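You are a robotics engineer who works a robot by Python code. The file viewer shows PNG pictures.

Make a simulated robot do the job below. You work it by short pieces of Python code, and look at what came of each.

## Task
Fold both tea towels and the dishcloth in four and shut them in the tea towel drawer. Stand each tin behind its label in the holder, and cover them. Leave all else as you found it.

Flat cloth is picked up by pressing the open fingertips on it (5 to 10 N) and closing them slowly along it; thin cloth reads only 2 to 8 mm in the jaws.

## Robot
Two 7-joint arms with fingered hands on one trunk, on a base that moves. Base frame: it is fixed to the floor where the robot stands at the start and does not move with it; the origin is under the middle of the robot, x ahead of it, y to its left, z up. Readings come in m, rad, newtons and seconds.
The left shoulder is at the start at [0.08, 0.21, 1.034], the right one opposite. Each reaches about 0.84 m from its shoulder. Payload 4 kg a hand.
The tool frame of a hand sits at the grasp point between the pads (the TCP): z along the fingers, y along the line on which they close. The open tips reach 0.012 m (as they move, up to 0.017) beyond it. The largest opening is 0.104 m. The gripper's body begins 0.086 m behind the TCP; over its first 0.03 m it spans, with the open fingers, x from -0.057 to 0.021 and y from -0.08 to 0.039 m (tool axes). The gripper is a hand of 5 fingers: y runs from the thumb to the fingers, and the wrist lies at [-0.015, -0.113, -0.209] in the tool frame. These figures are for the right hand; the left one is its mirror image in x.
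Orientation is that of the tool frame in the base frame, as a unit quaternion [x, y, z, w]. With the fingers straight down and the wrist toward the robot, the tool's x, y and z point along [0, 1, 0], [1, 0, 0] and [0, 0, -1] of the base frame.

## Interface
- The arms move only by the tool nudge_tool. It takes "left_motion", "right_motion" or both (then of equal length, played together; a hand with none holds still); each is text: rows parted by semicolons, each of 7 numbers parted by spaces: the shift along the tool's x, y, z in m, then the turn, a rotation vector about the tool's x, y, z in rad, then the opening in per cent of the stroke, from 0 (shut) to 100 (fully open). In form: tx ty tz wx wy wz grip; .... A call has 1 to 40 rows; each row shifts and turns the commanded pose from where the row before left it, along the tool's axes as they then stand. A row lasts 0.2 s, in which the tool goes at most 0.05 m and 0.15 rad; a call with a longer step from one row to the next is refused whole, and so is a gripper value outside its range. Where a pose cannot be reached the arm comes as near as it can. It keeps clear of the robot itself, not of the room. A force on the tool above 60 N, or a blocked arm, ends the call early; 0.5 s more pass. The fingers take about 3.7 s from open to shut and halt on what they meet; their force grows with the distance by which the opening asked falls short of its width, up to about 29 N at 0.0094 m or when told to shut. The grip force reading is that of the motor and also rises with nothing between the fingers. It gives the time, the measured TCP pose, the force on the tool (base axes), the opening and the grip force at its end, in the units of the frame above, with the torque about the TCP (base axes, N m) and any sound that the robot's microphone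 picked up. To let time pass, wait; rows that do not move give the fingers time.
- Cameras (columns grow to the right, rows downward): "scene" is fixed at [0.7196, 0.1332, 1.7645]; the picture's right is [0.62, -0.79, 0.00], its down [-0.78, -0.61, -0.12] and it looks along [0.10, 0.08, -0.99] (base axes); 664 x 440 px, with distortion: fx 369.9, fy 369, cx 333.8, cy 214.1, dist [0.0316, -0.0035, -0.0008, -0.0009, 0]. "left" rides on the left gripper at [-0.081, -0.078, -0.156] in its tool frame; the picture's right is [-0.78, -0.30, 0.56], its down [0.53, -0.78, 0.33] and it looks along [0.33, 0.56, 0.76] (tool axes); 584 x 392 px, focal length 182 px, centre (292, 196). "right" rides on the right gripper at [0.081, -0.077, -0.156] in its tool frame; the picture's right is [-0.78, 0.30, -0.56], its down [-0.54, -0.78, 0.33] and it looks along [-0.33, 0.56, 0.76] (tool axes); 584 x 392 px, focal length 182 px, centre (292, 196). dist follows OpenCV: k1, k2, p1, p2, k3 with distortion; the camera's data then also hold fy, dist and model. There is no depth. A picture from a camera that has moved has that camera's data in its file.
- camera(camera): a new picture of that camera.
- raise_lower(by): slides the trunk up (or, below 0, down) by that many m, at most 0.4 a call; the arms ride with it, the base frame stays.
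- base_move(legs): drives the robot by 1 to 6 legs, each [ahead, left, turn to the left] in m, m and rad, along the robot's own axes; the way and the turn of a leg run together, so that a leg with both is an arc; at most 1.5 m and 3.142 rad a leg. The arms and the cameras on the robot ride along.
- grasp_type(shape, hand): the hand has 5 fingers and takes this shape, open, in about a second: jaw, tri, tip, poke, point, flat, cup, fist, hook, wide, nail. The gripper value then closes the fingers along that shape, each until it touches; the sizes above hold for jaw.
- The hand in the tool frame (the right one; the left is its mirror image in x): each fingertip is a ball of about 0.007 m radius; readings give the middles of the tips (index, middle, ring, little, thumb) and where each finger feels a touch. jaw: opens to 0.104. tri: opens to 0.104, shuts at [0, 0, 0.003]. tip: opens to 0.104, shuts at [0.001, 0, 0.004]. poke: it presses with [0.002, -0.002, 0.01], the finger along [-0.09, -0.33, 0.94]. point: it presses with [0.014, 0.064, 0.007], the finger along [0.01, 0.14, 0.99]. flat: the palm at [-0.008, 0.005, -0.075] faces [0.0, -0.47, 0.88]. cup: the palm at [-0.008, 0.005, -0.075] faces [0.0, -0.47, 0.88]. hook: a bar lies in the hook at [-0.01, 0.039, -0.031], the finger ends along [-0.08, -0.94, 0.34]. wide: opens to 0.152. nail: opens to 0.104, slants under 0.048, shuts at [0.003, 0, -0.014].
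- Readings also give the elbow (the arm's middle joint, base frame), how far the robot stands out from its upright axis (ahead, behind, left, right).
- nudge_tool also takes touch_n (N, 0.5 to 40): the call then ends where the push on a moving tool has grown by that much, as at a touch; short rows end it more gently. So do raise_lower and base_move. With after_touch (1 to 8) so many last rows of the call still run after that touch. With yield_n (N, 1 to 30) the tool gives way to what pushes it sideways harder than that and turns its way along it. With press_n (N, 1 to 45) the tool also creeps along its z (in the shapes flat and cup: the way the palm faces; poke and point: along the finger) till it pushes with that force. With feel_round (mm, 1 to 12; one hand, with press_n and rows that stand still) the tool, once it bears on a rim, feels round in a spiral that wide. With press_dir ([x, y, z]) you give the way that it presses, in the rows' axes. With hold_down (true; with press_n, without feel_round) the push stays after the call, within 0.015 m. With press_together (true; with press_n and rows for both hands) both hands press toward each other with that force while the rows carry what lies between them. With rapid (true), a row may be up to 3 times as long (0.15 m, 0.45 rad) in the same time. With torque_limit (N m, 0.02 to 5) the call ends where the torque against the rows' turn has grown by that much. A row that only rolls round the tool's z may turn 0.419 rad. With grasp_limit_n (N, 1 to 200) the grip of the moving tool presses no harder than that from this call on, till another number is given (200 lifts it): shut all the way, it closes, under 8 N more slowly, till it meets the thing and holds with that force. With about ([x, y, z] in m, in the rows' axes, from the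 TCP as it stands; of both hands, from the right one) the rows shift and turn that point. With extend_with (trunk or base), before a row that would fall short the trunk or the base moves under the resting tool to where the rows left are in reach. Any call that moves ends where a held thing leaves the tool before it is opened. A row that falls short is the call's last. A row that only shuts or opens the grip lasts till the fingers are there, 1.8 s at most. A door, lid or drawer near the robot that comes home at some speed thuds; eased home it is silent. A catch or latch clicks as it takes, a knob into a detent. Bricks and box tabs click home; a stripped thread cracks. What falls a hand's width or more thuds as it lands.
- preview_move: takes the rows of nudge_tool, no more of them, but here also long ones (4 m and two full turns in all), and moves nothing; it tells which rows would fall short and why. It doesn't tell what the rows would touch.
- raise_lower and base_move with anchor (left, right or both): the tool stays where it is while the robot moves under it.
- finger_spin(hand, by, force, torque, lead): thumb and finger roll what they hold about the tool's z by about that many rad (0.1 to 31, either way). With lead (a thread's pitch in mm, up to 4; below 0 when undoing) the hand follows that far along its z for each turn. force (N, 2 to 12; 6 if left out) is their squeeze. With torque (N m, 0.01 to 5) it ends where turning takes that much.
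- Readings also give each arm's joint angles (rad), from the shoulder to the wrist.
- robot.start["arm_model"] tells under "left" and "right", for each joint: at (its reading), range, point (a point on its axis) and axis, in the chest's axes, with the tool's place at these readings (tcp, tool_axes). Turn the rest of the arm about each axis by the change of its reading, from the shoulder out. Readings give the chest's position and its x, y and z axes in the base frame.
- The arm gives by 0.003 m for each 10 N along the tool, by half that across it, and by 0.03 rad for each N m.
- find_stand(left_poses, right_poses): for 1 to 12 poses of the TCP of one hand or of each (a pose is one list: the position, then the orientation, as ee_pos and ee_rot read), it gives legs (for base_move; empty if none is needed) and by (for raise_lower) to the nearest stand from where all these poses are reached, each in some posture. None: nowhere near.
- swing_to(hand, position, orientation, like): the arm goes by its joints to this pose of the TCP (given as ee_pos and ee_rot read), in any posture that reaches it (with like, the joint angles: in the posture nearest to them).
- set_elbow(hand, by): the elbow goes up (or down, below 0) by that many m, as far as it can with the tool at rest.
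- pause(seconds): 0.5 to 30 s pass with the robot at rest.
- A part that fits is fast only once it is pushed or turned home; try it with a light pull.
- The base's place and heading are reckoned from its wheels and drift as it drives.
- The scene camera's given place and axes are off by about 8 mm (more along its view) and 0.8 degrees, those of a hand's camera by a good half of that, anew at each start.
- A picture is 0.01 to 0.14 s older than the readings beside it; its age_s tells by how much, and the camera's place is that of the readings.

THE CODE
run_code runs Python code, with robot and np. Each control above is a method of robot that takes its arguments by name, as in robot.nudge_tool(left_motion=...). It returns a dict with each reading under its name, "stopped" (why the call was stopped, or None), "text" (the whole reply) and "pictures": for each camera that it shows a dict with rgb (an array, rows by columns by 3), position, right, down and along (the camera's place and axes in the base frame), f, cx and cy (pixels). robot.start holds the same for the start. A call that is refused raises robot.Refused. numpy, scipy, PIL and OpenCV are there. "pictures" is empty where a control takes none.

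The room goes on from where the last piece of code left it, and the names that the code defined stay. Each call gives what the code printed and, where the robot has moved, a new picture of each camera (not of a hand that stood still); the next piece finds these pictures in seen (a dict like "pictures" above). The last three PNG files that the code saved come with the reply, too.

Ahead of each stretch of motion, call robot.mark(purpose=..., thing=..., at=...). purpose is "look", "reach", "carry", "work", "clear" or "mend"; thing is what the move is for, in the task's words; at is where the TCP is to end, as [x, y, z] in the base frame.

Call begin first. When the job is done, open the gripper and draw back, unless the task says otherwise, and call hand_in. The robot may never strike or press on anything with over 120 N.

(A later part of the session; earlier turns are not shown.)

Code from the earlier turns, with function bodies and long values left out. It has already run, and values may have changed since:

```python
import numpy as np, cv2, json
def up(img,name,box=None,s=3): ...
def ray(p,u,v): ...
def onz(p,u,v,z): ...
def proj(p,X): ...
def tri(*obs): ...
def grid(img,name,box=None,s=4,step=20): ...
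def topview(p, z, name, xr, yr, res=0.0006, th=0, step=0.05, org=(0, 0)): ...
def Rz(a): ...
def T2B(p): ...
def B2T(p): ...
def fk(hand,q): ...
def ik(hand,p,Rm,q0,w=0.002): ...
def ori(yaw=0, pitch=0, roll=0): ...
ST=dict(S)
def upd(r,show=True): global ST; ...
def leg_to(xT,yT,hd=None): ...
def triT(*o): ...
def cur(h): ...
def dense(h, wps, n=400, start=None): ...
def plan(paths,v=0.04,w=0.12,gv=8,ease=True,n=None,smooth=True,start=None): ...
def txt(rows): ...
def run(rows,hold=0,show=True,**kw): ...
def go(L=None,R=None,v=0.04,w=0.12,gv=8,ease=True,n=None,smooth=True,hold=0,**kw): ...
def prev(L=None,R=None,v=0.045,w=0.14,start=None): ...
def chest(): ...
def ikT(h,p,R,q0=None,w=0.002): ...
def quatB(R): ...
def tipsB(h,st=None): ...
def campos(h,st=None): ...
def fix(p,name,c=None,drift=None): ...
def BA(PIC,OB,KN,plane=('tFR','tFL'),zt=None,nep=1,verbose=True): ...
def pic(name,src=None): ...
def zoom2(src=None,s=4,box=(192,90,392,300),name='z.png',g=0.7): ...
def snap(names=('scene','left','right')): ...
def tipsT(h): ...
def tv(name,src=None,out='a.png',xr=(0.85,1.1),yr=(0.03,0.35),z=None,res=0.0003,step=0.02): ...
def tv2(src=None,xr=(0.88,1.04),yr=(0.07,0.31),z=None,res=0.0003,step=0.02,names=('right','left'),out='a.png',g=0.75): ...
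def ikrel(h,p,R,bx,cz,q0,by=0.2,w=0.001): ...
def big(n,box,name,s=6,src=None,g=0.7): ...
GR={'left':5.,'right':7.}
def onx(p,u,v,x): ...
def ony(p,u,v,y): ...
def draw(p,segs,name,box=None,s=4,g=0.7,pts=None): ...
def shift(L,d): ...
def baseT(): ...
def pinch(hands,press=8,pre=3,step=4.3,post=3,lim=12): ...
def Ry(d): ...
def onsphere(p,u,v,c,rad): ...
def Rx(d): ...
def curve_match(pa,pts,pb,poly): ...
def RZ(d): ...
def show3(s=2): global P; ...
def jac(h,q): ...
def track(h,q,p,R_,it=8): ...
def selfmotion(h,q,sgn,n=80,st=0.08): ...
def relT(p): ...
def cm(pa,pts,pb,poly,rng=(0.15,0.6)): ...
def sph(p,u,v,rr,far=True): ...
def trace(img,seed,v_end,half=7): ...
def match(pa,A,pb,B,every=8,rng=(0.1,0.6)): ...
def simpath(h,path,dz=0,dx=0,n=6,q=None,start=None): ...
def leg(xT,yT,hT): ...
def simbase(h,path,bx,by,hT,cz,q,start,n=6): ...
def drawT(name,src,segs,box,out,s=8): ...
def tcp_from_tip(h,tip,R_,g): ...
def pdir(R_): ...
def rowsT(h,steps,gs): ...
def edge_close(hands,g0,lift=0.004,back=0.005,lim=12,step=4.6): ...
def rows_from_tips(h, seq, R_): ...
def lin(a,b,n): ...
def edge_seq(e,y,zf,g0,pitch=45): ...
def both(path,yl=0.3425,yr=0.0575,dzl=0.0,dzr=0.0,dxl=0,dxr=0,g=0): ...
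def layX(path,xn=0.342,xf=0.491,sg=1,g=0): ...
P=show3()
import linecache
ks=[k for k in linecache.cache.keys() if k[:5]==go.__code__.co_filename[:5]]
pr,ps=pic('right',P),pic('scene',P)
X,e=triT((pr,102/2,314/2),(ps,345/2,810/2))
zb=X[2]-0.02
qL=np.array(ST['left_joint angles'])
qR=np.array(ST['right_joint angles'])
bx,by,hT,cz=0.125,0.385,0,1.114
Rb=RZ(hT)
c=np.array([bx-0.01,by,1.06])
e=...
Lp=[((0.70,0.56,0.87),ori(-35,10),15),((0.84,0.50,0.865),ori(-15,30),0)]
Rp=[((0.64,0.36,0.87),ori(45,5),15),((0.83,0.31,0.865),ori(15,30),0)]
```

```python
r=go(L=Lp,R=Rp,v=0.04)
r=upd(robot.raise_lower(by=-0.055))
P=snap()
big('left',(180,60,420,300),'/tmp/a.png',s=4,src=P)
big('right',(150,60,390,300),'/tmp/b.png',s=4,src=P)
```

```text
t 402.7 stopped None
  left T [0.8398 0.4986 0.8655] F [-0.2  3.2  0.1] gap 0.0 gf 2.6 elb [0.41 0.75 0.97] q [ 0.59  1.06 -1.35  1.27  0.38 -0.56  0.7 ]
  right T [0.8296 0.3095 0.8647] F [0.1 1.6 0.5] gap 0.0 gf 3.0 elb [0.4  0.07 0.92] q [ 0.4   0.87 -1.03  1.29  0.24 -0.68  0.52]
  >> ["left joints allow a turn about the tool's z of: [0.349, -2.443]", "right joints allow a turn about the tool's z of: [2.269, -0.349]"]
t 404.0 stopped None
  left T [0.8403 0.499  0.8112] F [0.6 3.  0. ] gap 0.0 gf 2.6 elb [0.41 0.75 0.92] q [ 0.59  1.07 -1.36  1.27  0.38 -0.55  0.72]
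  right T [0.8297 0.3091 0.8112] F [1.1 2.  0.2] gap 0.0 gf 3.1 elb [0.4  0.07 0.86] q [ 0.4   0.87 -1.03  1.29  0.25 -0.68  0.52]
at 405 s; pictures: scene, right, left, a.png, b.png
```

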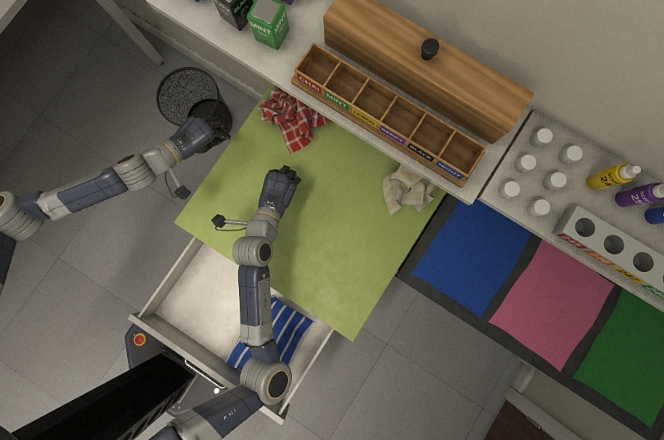

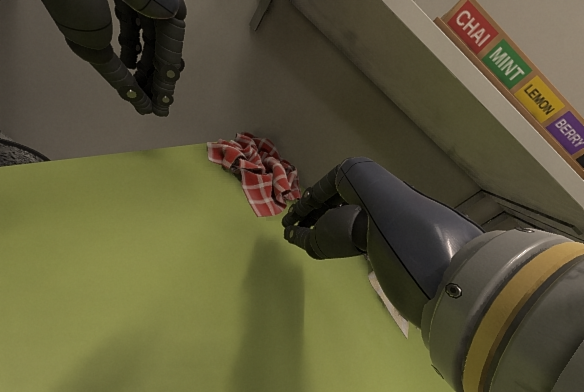

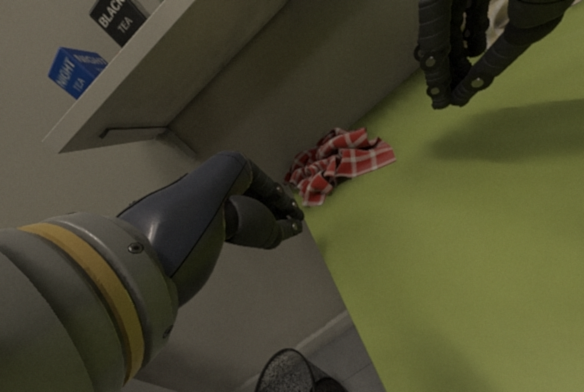

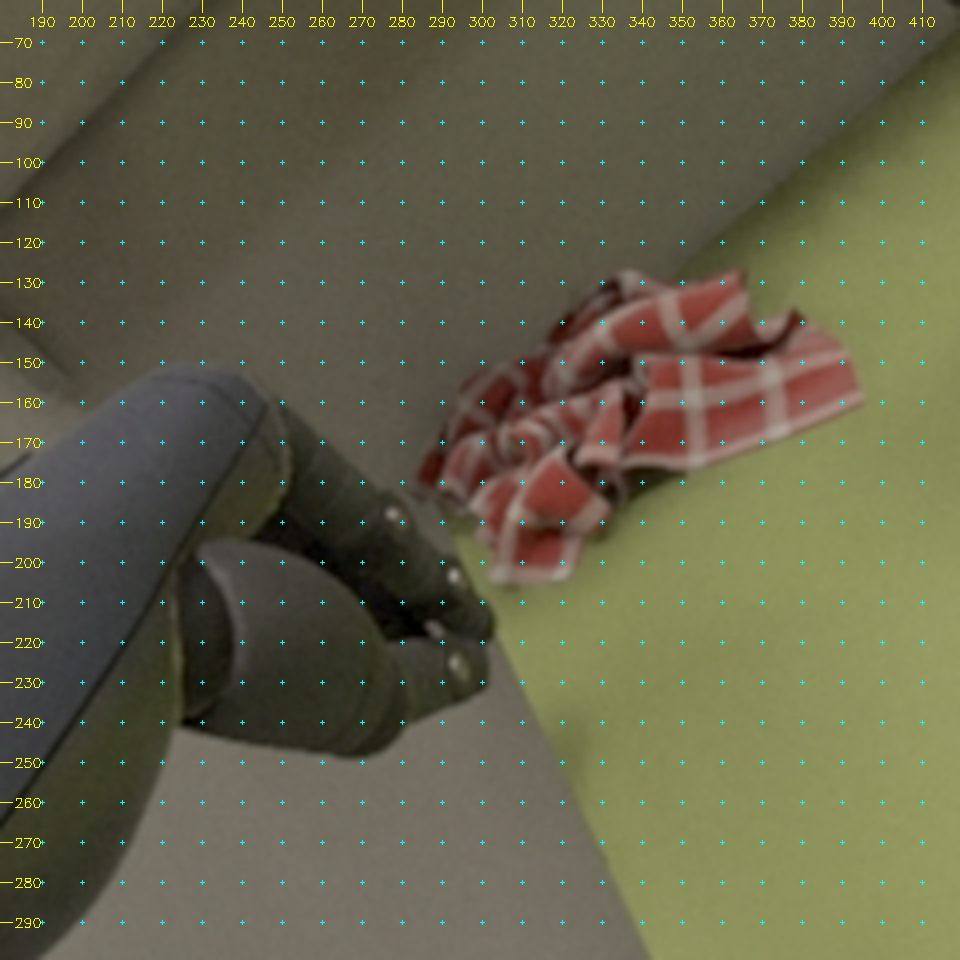

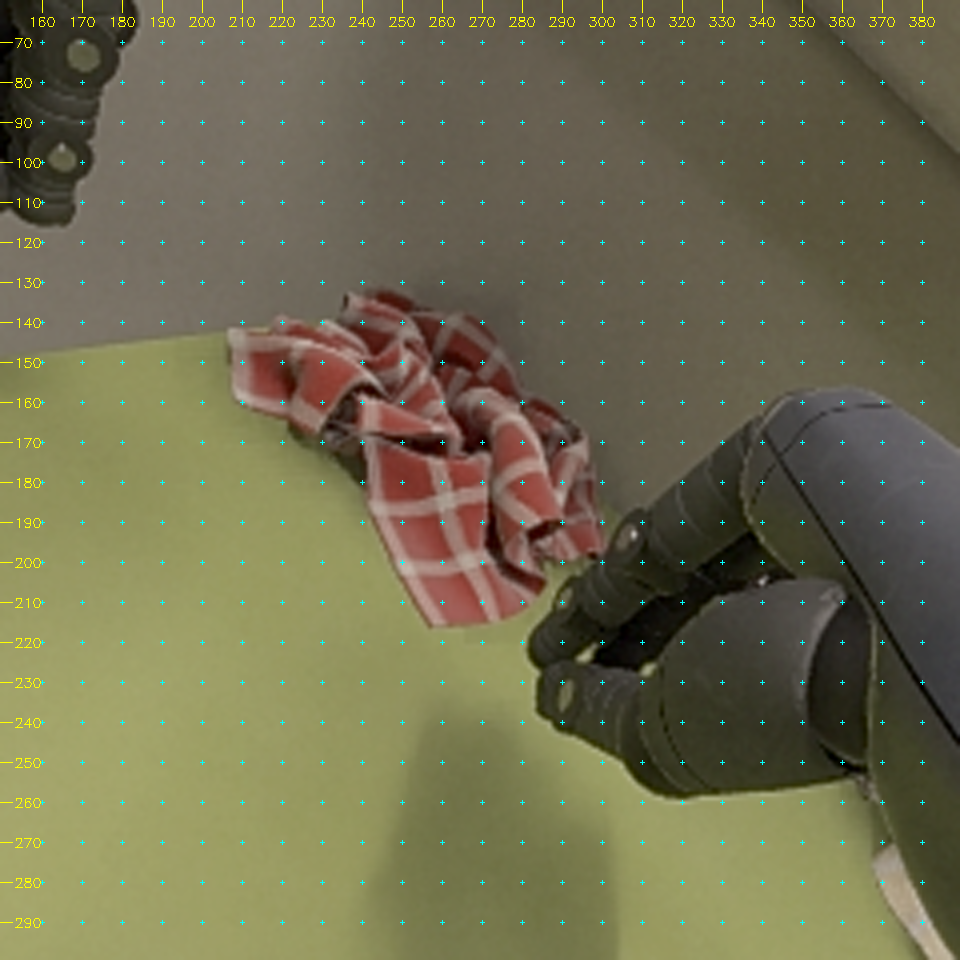

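```python
pl,pr=pic('left',P),pic('right',P)
for nm,a,b in [('c1',(395,159.5),(257,216.2)),('c2',(321,204.5),(208,158)),('c2b',(302,205),(206.5,141.5)),('x1',(373,168),(251,201)),('x2',(353,176),(245,187.5)),('y',(309,187),(223,146)),('z',(330,187),(229,166))]:
    print(nm,triT((pl,*a),(pr,*b)), B2T(onz(pr,*b,0.743)),B2T(onz(pl,*a,0.743)))
print('left table edge',[B2T(onz(pl,*uv,0.741)) for uv in [(305,222),(341,298)]],[B2T(onz(pr,*uv,0.741)) for uv in [(150,147.5),(200,142.5)]])
```

```text
c1 (array([0.906 , 0.3426, 0.742 ]), [0.0006, 0.0006]) [0.9035 0.3427 0.743 ] [0.9057 0.343  0.743 ]
c2 (array([0.9418, 0.4659, 0.7436]), [0.0008, 0.0008]) [0.9444 0.4668 0.743 ] [0.9412 0.466  0.743 ]
c2b (array([0.9667, 0.4929, 0.7529]), [0.0005, 0.0005]) [0.9873 0.5027 0.743 ] [0.9847 0.4949 0.743 ]
x1 (array([0.9308, 0.366 , 0.7398]), [0.0002, 0.0002]) [0.926  0.3657 0.743 ] [0.9255 0.3679 0.743 ]
x2 (array([0.9598, 0.3913, 0.7351]), [0.0004, 0.0004]) [0.9472 0.3895 0.743 ] [0.9456 0.3948 0.743 ]
y (array([0.9601, 0.4621, 0.772 ]), [0.0014, 0.0014]) [1.0192 0.4852 0.743 ] [1.0271 0.4624 0.743 ]
z (array([0.9562, 0.4347, 0.7499]), [0.0005, 0.0005]) [0.9699 0.4387 0.743 ] [0.9678 0.4336 0.743 ]
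left table edge [array([0.9342, 0.5053, 0.741 ]), array([0.7895, 0.5072, 0.741 ])] [array([0.8746, 0.5069, 0.741 ]), array([0.9718, 0.5042, 0.741 ])]
at 405 s; pictures: none, as the robot has not moved
```

```python
def tcp_thumb(tip,R_,g=0): return np.array(tip)-R_@np.array([0,-0.008-0.052*g/100,0.003])
RL,RR=ori(-20,30),ori(20,30)
robot.mark(purpose='reach',thing='red tea towel: front corners',at=T2B(tcp_thumb((0.933,0.346,0.749),RR)).tolist())
r=upd(robot.base_move(legs=[leg(0.18,0.384,-0.5)])); print(baseT())
Lp=[(tcp_thumb((0.945,0.472,0.80),RL),RL,0),(tcp_thumb((0.961,0.465,0.782),RL),RL,0),(tcp_thumb((0.953,0.465,0.751),RL),RL,0)]
Rp=[(tcp_thumb((0.915,0.335,0.785),RR),RR,0),(tcp_thumb((0.931,0.346,0.768),RR),RR,0),(tcp_thumb((0.933,0.346,0.751),RR),RR,0)]
r=prev(L=Lp,R=Rp)
print(np.round(simpath('left',Lp),2),np.round(simpath('right',Rp),2))
if 'fall short' not in r['text']:
    r=go(L=Lp,R=Rp,v=0.02)
    print(tipsT('left')[4],tipsT('right')[4])
    P=snap()
    big('left',(220,120,420,320),'/tmp/a.png',s=4,src=P)
    big('right',(170,120,370,320),'/tmp/b.png',s=4,src=P)
```

```text
t 407.3 stopped None
  left T [0.8947 0.4992 0.8105] F [-0.2  2.1  0.9] gap 0.0 gf 3.1 elb [0.47 0.75 0.92] q [ 0.6   1.06 -1.36  1.27  0.38 -0.55  0.72]
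  right T [0.8846 0.3093 0.8106] F [0.3 0.4 0.8] gap 0.0 gf 3.3 elb [0.45 0.07 0.86] q [ 0.4   0.87 -1.03  1.29  0.24 -0.68  0.52]
(array([0.1808, 0.3832]), np.float64(-0.5392167574136494))
every row is in reach
left fingertips at the last pose, as now bent (base frame): [[0.917, 0.538, 0.755], [0.92, 0.556, 0.755], [0.923, 0.571, 0.759], [0.924, 0.588, 0.771], [0.911, 0.547, 0.752]]
right fingertips at the last pose, as now bent (base frame): [[0.907, 0.438, 0.756], [0.912, 0.422, 0.756], [0.918, 0.407, 0.759], [0.921, 0.39, 0.771], [0.901, 0.428, 0.752]]
[[ 0.59  1.07 -1.36  1.26  0.38 -0.55  0.72]
 [ 0.4   1.23 -1.46  0.91  0.72 -0.32  0.55]
 [ 0.31  1.24 -1.5   0.76  0.82 -0.23  0.51]
 [ 0.31  1.16 -1.45  0.74  0.7  -0.2   0.54]] [[ 0.4   0.87 -1.03  1.28  0.24 -0.68  0.53]
 [ 0.29  0.98 -1.06  1.02  0.41 -0.49  0.44]
 [ 0.21  1.   -1.05  0.88  0.41 -0.41  0.44]
 [ 0.19  0.99 -1.05  0.82  0.4  -0.36  0.44]]
t 410.6 stopped None
  left T [0.9581 0.4635 0.7581] F [-0.1  1.9  0.6] gap 0.0 gf 12.1 elb [0.51 0.69 0.94] q [ 0.31  1.14 -1.41  0.76  0.7  -0.22  0.49]
  right T [0.9375 0.3478 0.7569] F [-0.6  1.3  1.9] gap 0.0 gf 12.5 elb [0.49 0.11 0.89] q [ 0.19  0.97 -1.03  0.84  0.39 -0.37  0.44]
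  >> ["left joints allow a turn about the tool's z of: [0.0, -1.571]", "right joints allow a turn about the tool's z of: [1.571, 0.0]"]
[0.9564 0.4654 0.7549] [0.9374 0.3462 0.754 ]
at 411 s; pictures: scene, right, left, a.png, b.png
```

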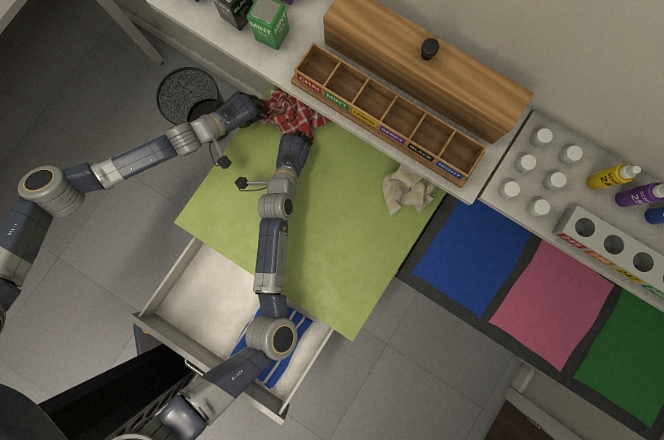

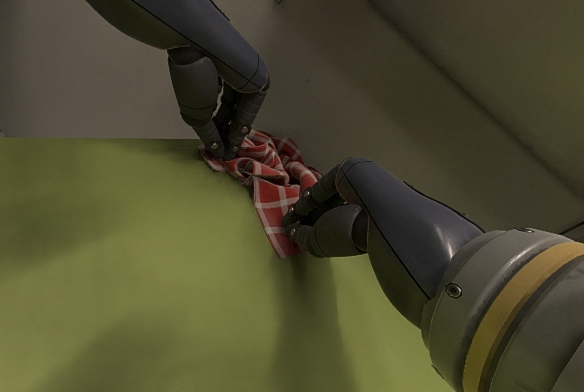

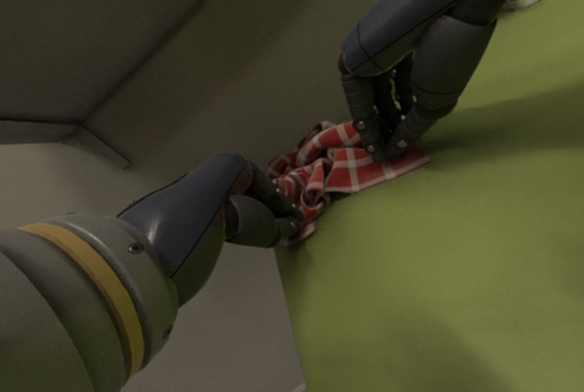

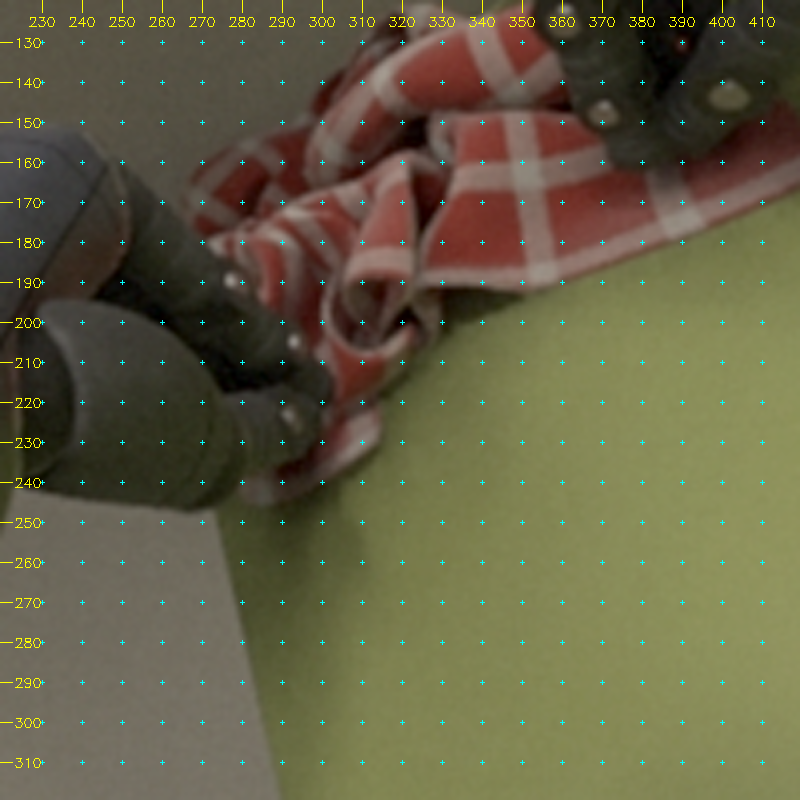

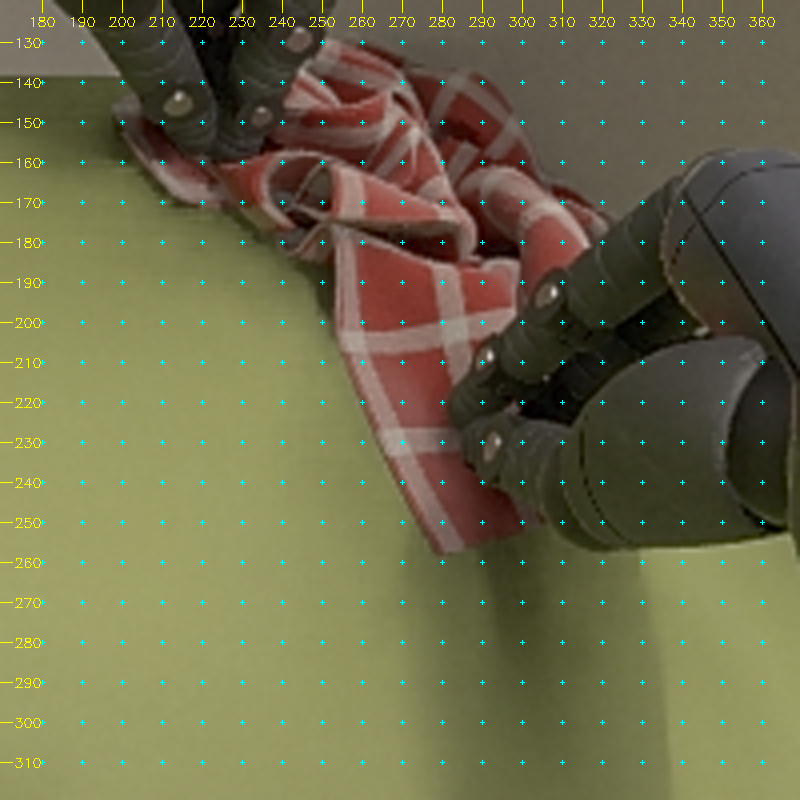

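```python
def drag(moves,n,pre=5,press=5,dz=0.0,post=0,ease=True):
    kw={};Z=np.zeros(3)
    sp=np.ones(n)
    if ease and n>=4: sp[0]=.5;sp[-1]=.5
    sp/=sp.sum()
    for h,d in moves.items():
        st=[np.array([0,0,dz/2])]*min(pre,2)+[Z]*max(pre-2,0)+[np.array([d[0],d[1],0])*s for s in sp]+[Z]*post
        kw[h+'_motion']=rowsT(h,st,[GR[h]]*len(st))
    h=list(moves)[0]
    r=upd(robot.nudge_tool(press_n=press,press_dir=pdir(cur(h)[1]),**kw))
    for h in moves: print(h,tipsT(h)[[0,1,4]],r.get(h+'_touch'))
    return r
print(pdir(cur('left')[1]),pdir(cur('right')[1]))
robot.mark(purpose='work',thing='red tea towel: draw it open',at=T2B([0.79,0.21,0.753]).tolist())
r=drag({'left':(-0.16,-0.025),'right':(-0.145,-0.135)},13,pre=5,press=5,dz=-0.004)
P=snap()
tv('scene',P,'/tmp/a.png',xr=(0.65,1.1),yr=(0.08,0.55),z=0.745,res=0.0006)
big('left',(200,60,480,320),'/tmp/b.png',s=3,src=P)
big('right',(110,60,390,320),'/tmp/c.png',s=3,src=P)
```

```text
[0.0029080058160116107, -0.501757003514007, 0.8650037300074599] [-0.002056896807007852, -0.49864140765373716, 0.8668059273843397]
t 414.6 stopped None
  left T [0.7985 0.4379 0.7517] F [0.6 1.4 6.4] gap 0.0 gf 12.1 elb [0.38 0.71 0.82] q [ 0.65  0.62 -1.27  1.53  0.1  -0.61  0.54]
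  right T [0.792  0.2126 0.7503] F [2.5 1.7 5. ] gap 0.0 gf 11.7 elb [0.33 0.01 0.82] q [ 1.02  0.65 -1.36  1.56  0.58 -0.51  0.05]
left [[0.8032 0.43   0.7499]
 [0.8063 0.4471 0.749 ]
 [0.7993 0.4385 0.7503]] None
right [[0.7971 0.2221 0.7485]
 [0.7994 0.2026 0.7492]
 [0.7931 0.2119 0.7507]] None
at 415 s; pictures: scene, right, left, a.png, b.png, c.png
```

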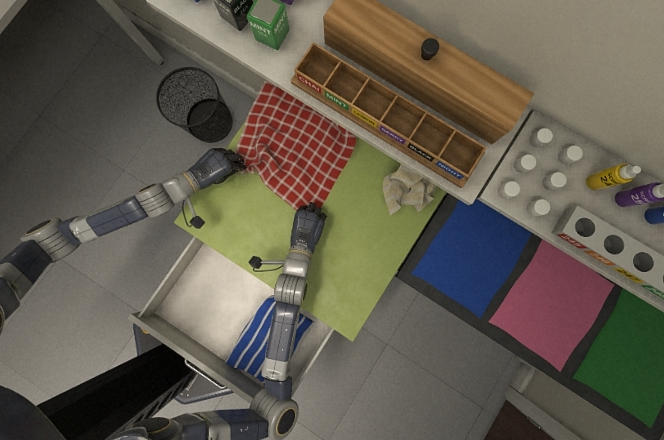

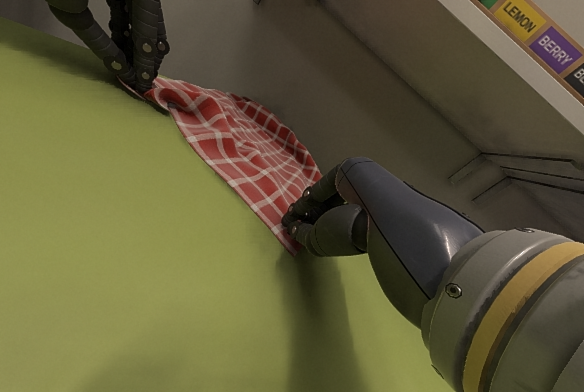

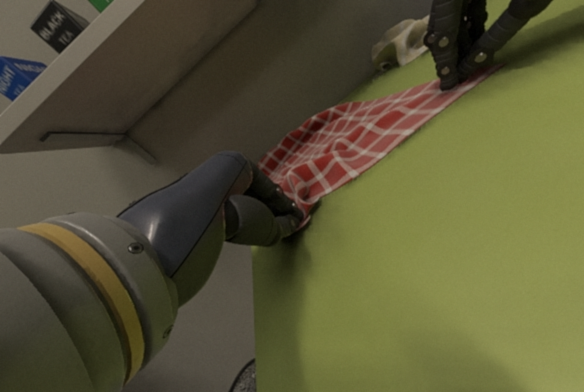

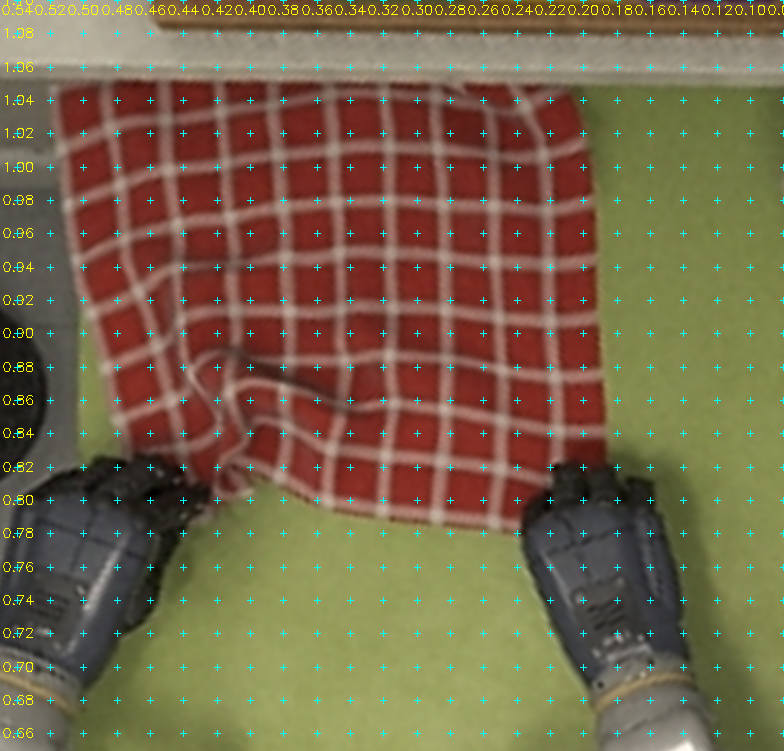

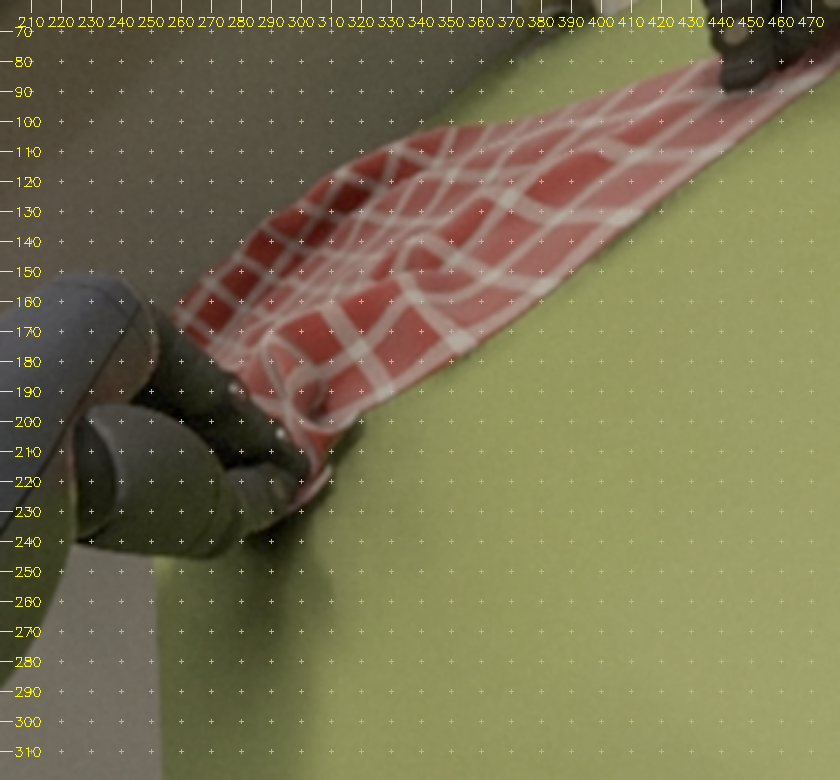

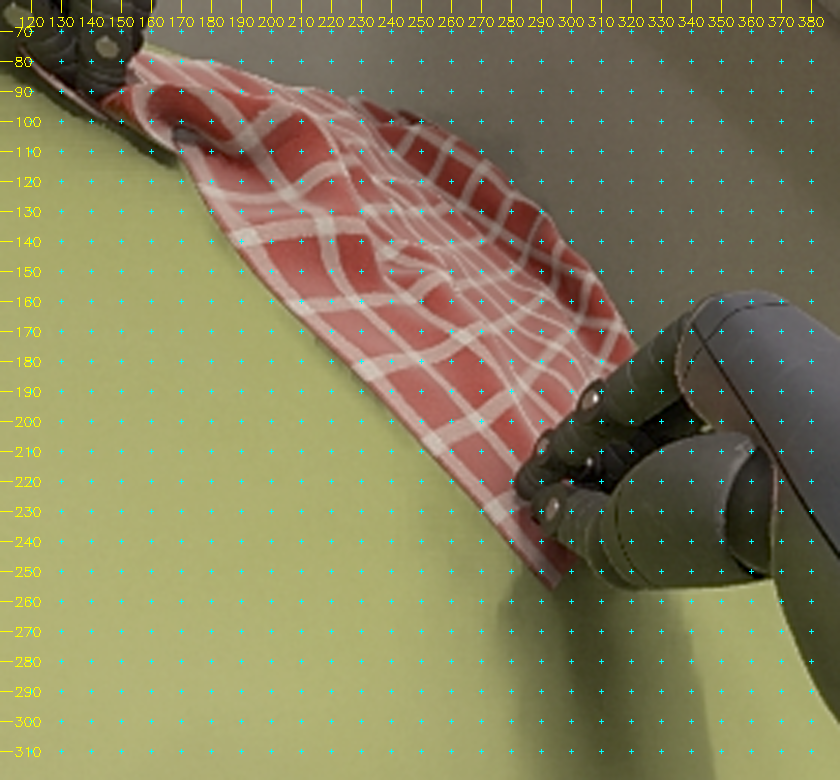

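```python
pL,RL_=cur('left');pR,RR_=cur('right')
dL=np.array([-0.185,-0.022,0]);dR=np.array([-0.18,-0.068,0])
qs=simpath('left',[(pL+dL,RL_)]),simpath('right',[(pR+dR,RR_)])
print(np.round(qs,2))
for h,q in zip(('left','right'),qs): print(h,[np.round(relT(x),2) for x in fk(h,q[-1])[2]][3])
r=prev(L=[(pL+dL,RL_,0)],R=[(pR+dR,RR_,0)])
```

```text
[[[ 0.66  0.62 -1.27  1.52  0.1  -0.6   0.54]
  [ 1.65  0.4  -2.38  2.08 -0.39 -0.76  0.72]]

 [[ 1.01  0.64 -1.36  1.56  0.58 -0.51  0.06]
  [ 2.04  0.84 -2.14  2.05  0.91 -0.36 -0.25]]]
left [0.24 0.72 0.79]
right [ 0.14 -0.03  0.87]
every row is in reach
left fingertips at the last pose, as now bent (base frame): [[0.58, 0.461, 0.747], [0.581, 0.478, 0.747], [0.582, 0.494, 0.749], [0.581, 0.51, 0.761], [0.576, 0.469, 0.747]]
right fingertips at the last pose, as now bent (base frame): [[0.602, 0.207, 0.746], [0.607, 0.188, 0.747], [0.61, 0.173, 0.747], [0.613, 0.156, 0.759], [0.6, 0.197, 0.747]]
at 415 s; pictures: scene
```

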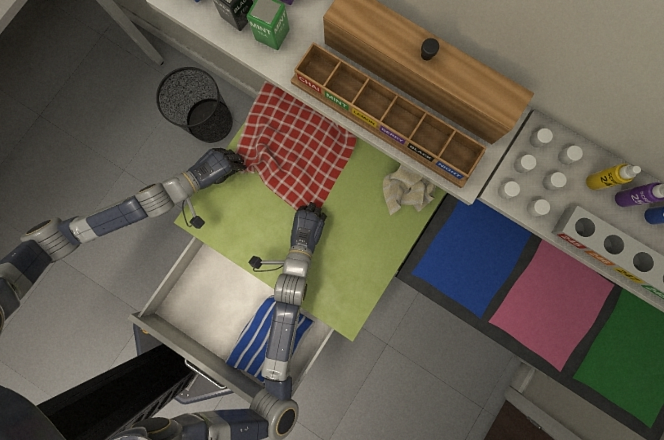

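```python
def drag(moves,n,pre=5,press=5,dz=0.0,post=0,ease=True,**k2):
    kw={};Z=np.zeros(3)
    sp=np.ones(n)
    if ease and n>=4: sp[0]=.5;sp[-1]=.5
    sp/=sp.sum()
    for h,d in moves.items():
        st=[np.array([0,0,dz/2])]*min(pre,2)+[Z]*max(pre-2,0)+[np.array([d[0],d[1],0])*s for s in sp]+[Z]*post
        kw[h+'_motion']=rowsT(h,st,[GR[h]]*len(st))
    h=list(moves)[0]
    r=upd(robot.nudge_tool(press_n=press,press_dir=pdir(cur(h)[1]),**kw,**k2))
    for h in moves: print(h,tipsT(h)[[0,1,4]])
    return r
robot.mark(purpose='work',thing='red tea towel: draw it to the table edge',at=T2B([0.61,0.14,0.751]).tolist())
r=drag({'left':(-0.03,0.025),'right':(-0.025,-0.012)},4,pre=1,press=5,hold_down=True)
r=upd(robot.base_move(legs=[leg(0.035,0.328,-0.5)])); print(baseT())
P=snap()
tv('scene',P,'/tmp/a.png',xr=(0.52,1.1),yr=(0.05,0.55),z=0.745,res=0.0007)
big('left',(200,60,480,320),'/tmp/b.png',s=3,src=P)
big('right',(110,60,390,320),'/tmp/c.png',s=3,src=P)
```

```text
t 416.5 stopped None
  left T [0.7676 0.4623 0.7519] F [-0.6  1.4  3.1] gap 0.0 gf 12.4 elb [0.35 0.72 0.81] q [ 0.87  0.55 -1.39  1.66  0.15 -0.61  0.43]
  right T [0.7673 0.1999 0.7503] F [2.9 2.3 4.5] gap 0.0 gf 11.6 elb [0.3  0.01 0.82] q [ 1.17  0.61 -1.45  1.65  0.62 -0.53 -0.01]
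left [[0.7724 0.4544 0.7501]
 [0.7754 0.4715 0.7492]
 [0.7687 0.4633 0.749 ]]
right [[0.7723 0.2094 0.7485]
 [0.7747 0.19   0.7492]
 [0.7684 0.1993 0.7507]]
t 418.2 stopped None
  left T [0.6264 0.4056 0.7514] F [0.7 0.6 4.8] gap 0.0 gf 12.0 elb [0.2  0.67 0.81] q [ 0.86  0.55 -1.39  1.66  0.15 -0.61  0.43]
  right T [0.6251 0.1431 0.7501] F [0.7 2.  4.3] gap 0.0 gf 12.3 elb [ 0.16 -0.05  0.82] q [ 1.17  0.61 -1.45  1.65  0.62 -0.53 -0.01]
(array([0.0402, 0.3253]), np.float64(-0.5392167574136494))
at 418 s; pictures: scene, right, left, a.png, b.png, c.png
```

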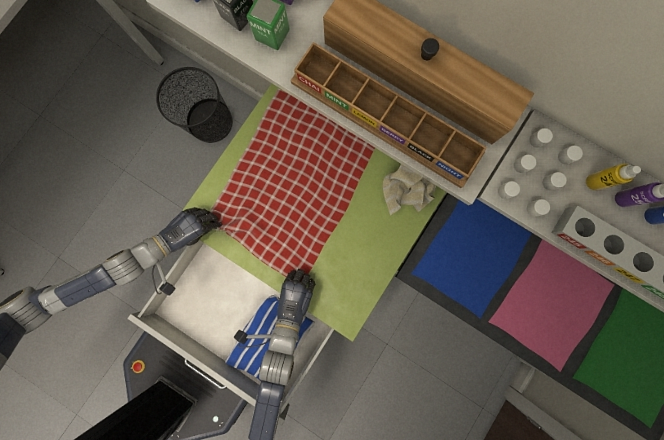

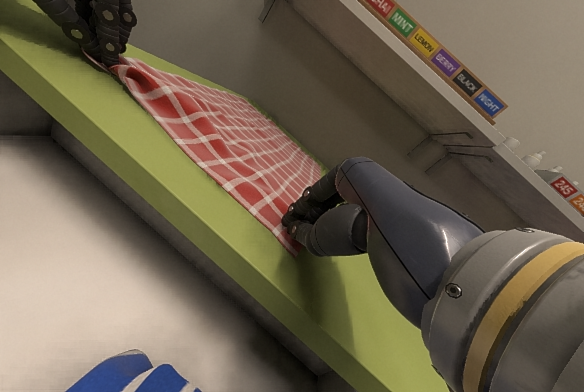

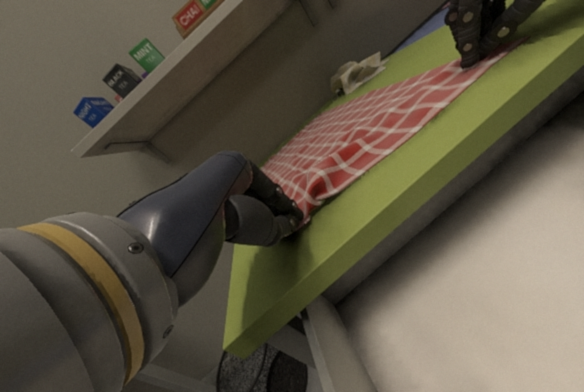

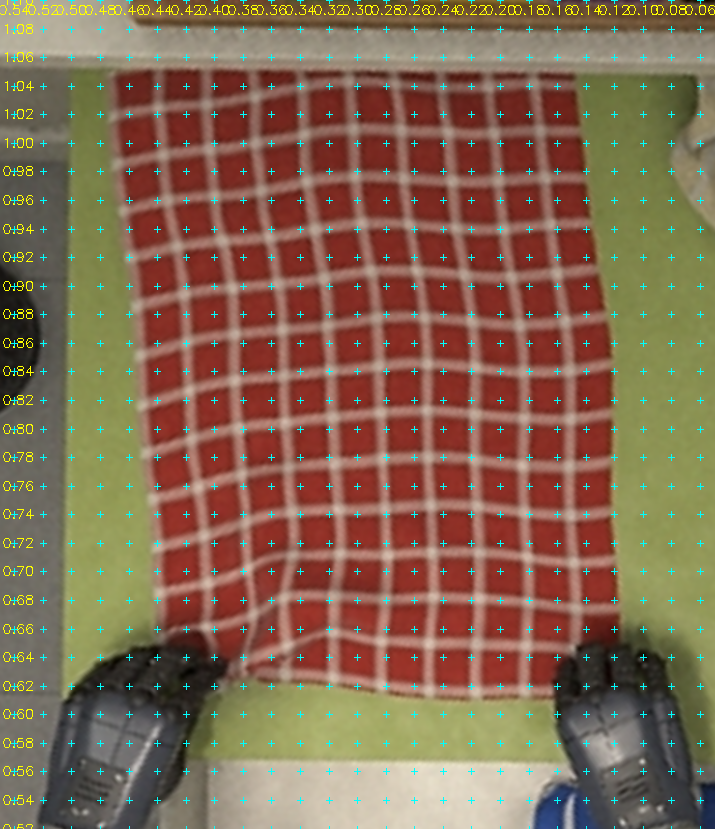

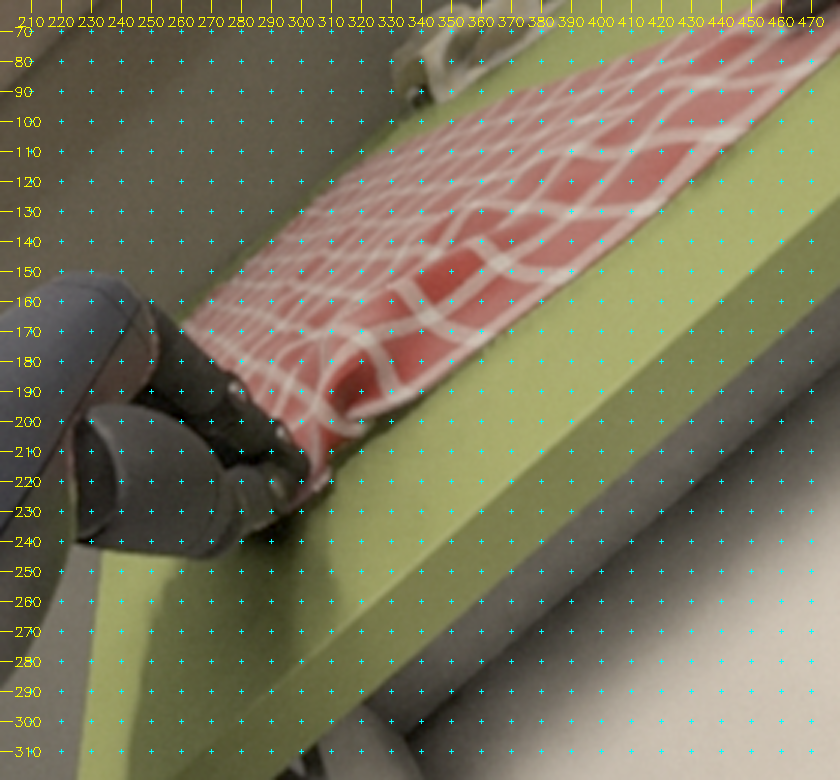

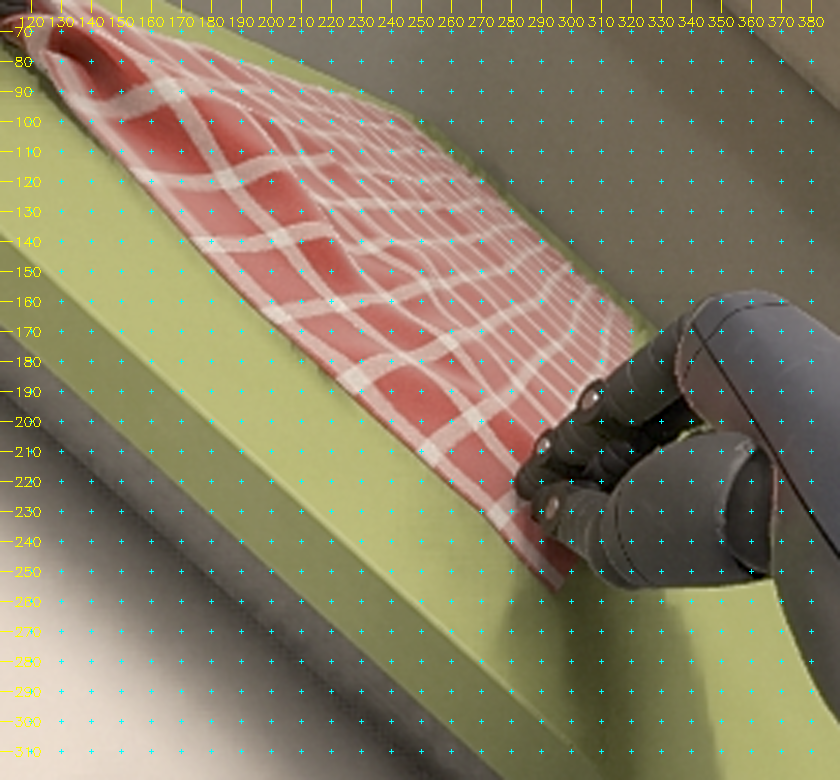

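```python
tv('left',P,'/tmp/a.png',xr=(0.53,0.73),yr=(0.26,0.53),z=0.742,res=0.0003,step=0.01)
tv('right',P,'/tmp/b.png',xr=(0.53,0.73),yr=(0.05,0.32),z=0.742,res=0.0003,step=0.01)
big('right',(60,20,180,120),'/tmp/c.png',s=8,src=P)
```

```text
at 418 s; pictures: a.png, b.png, c.png
```

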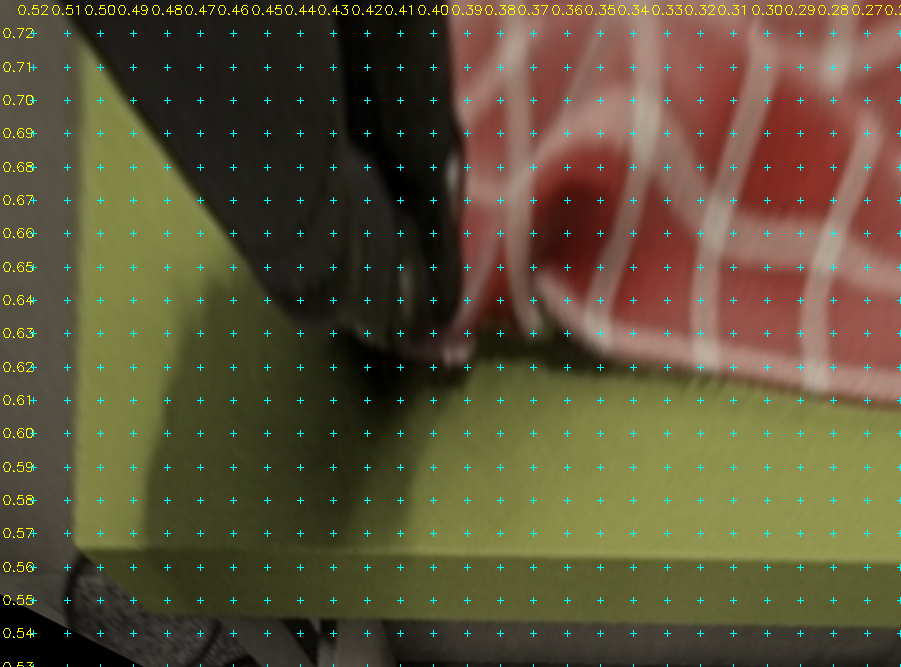

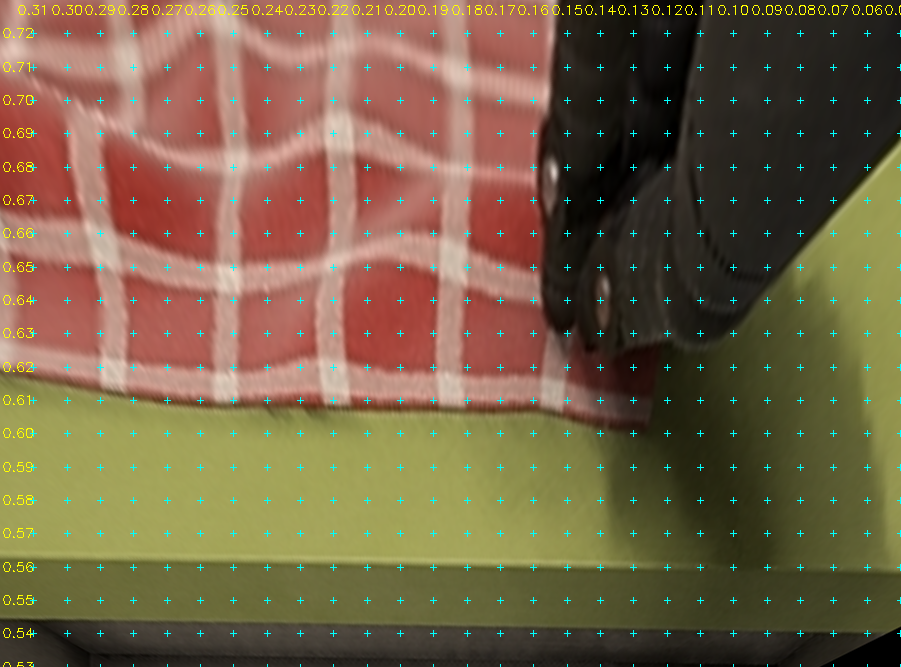

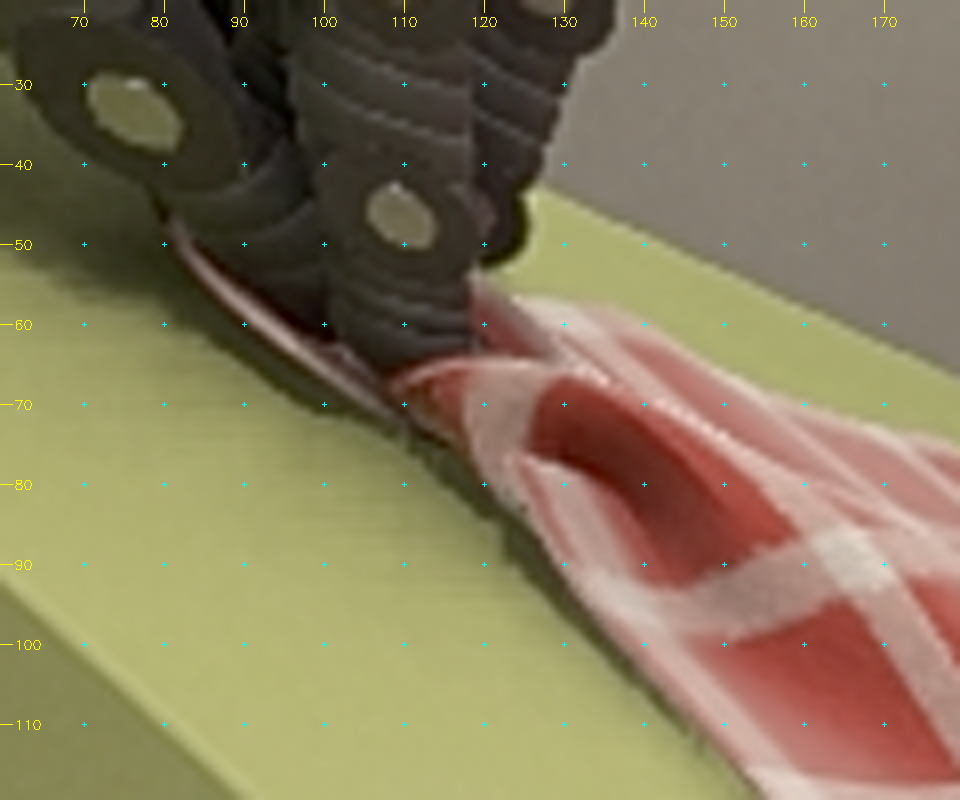

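```python
r=drag({'left':(-0.040,0.030),'right':(-0.040,-0.002)},6,pre=1,press=5)
P=snap()
tv('left',P,'/tmp/a.png',xr=(0.53,0.73),yr=(0.26,0.53),z=0.742,res=0.0003,step=0.01)
tv('right',P,'/tmp/b.png',xr=(0.53,0.73),yr=(0.05,0.32),z=0.742,res=0.0003,step=0.01)
big('right',(40,10,180,120),'/tmp/c.png',s=7,src=P)
```

```text
t 420.0 stopped None
  left T [0.5858 0.4336 0.7513] F [ 1.4 -1.2  6.8] gap 0.0 gf 12.2 elb [0.15 0.68 0.8 ] q [ 1.2   0.49 -1.61  1.81  0.22 -0.6   0.3 ]
  right T [0.5849 0.1424 0.7499] F [2.7 3.9 5. ] gap 0.0 gf 12.5 elb [ 0.12 -0.04  0.81] q [ 1.4   0.54 -1.61  1.78  0.62 -0.55 -0.07]
left [[0.5905 0.4256 0.7496]
 [0.5936 0.4427 0.7486]
 [0.5862 0.4344 0.7502]]
right [[0.59   0.1519 0.7481]
 [0.5945 0.1338 0.7485]
 [0.5877 0.1426 0.75  ]]
at 420 s; pictures: scene, right, left, a.png, b.png, c.png
```

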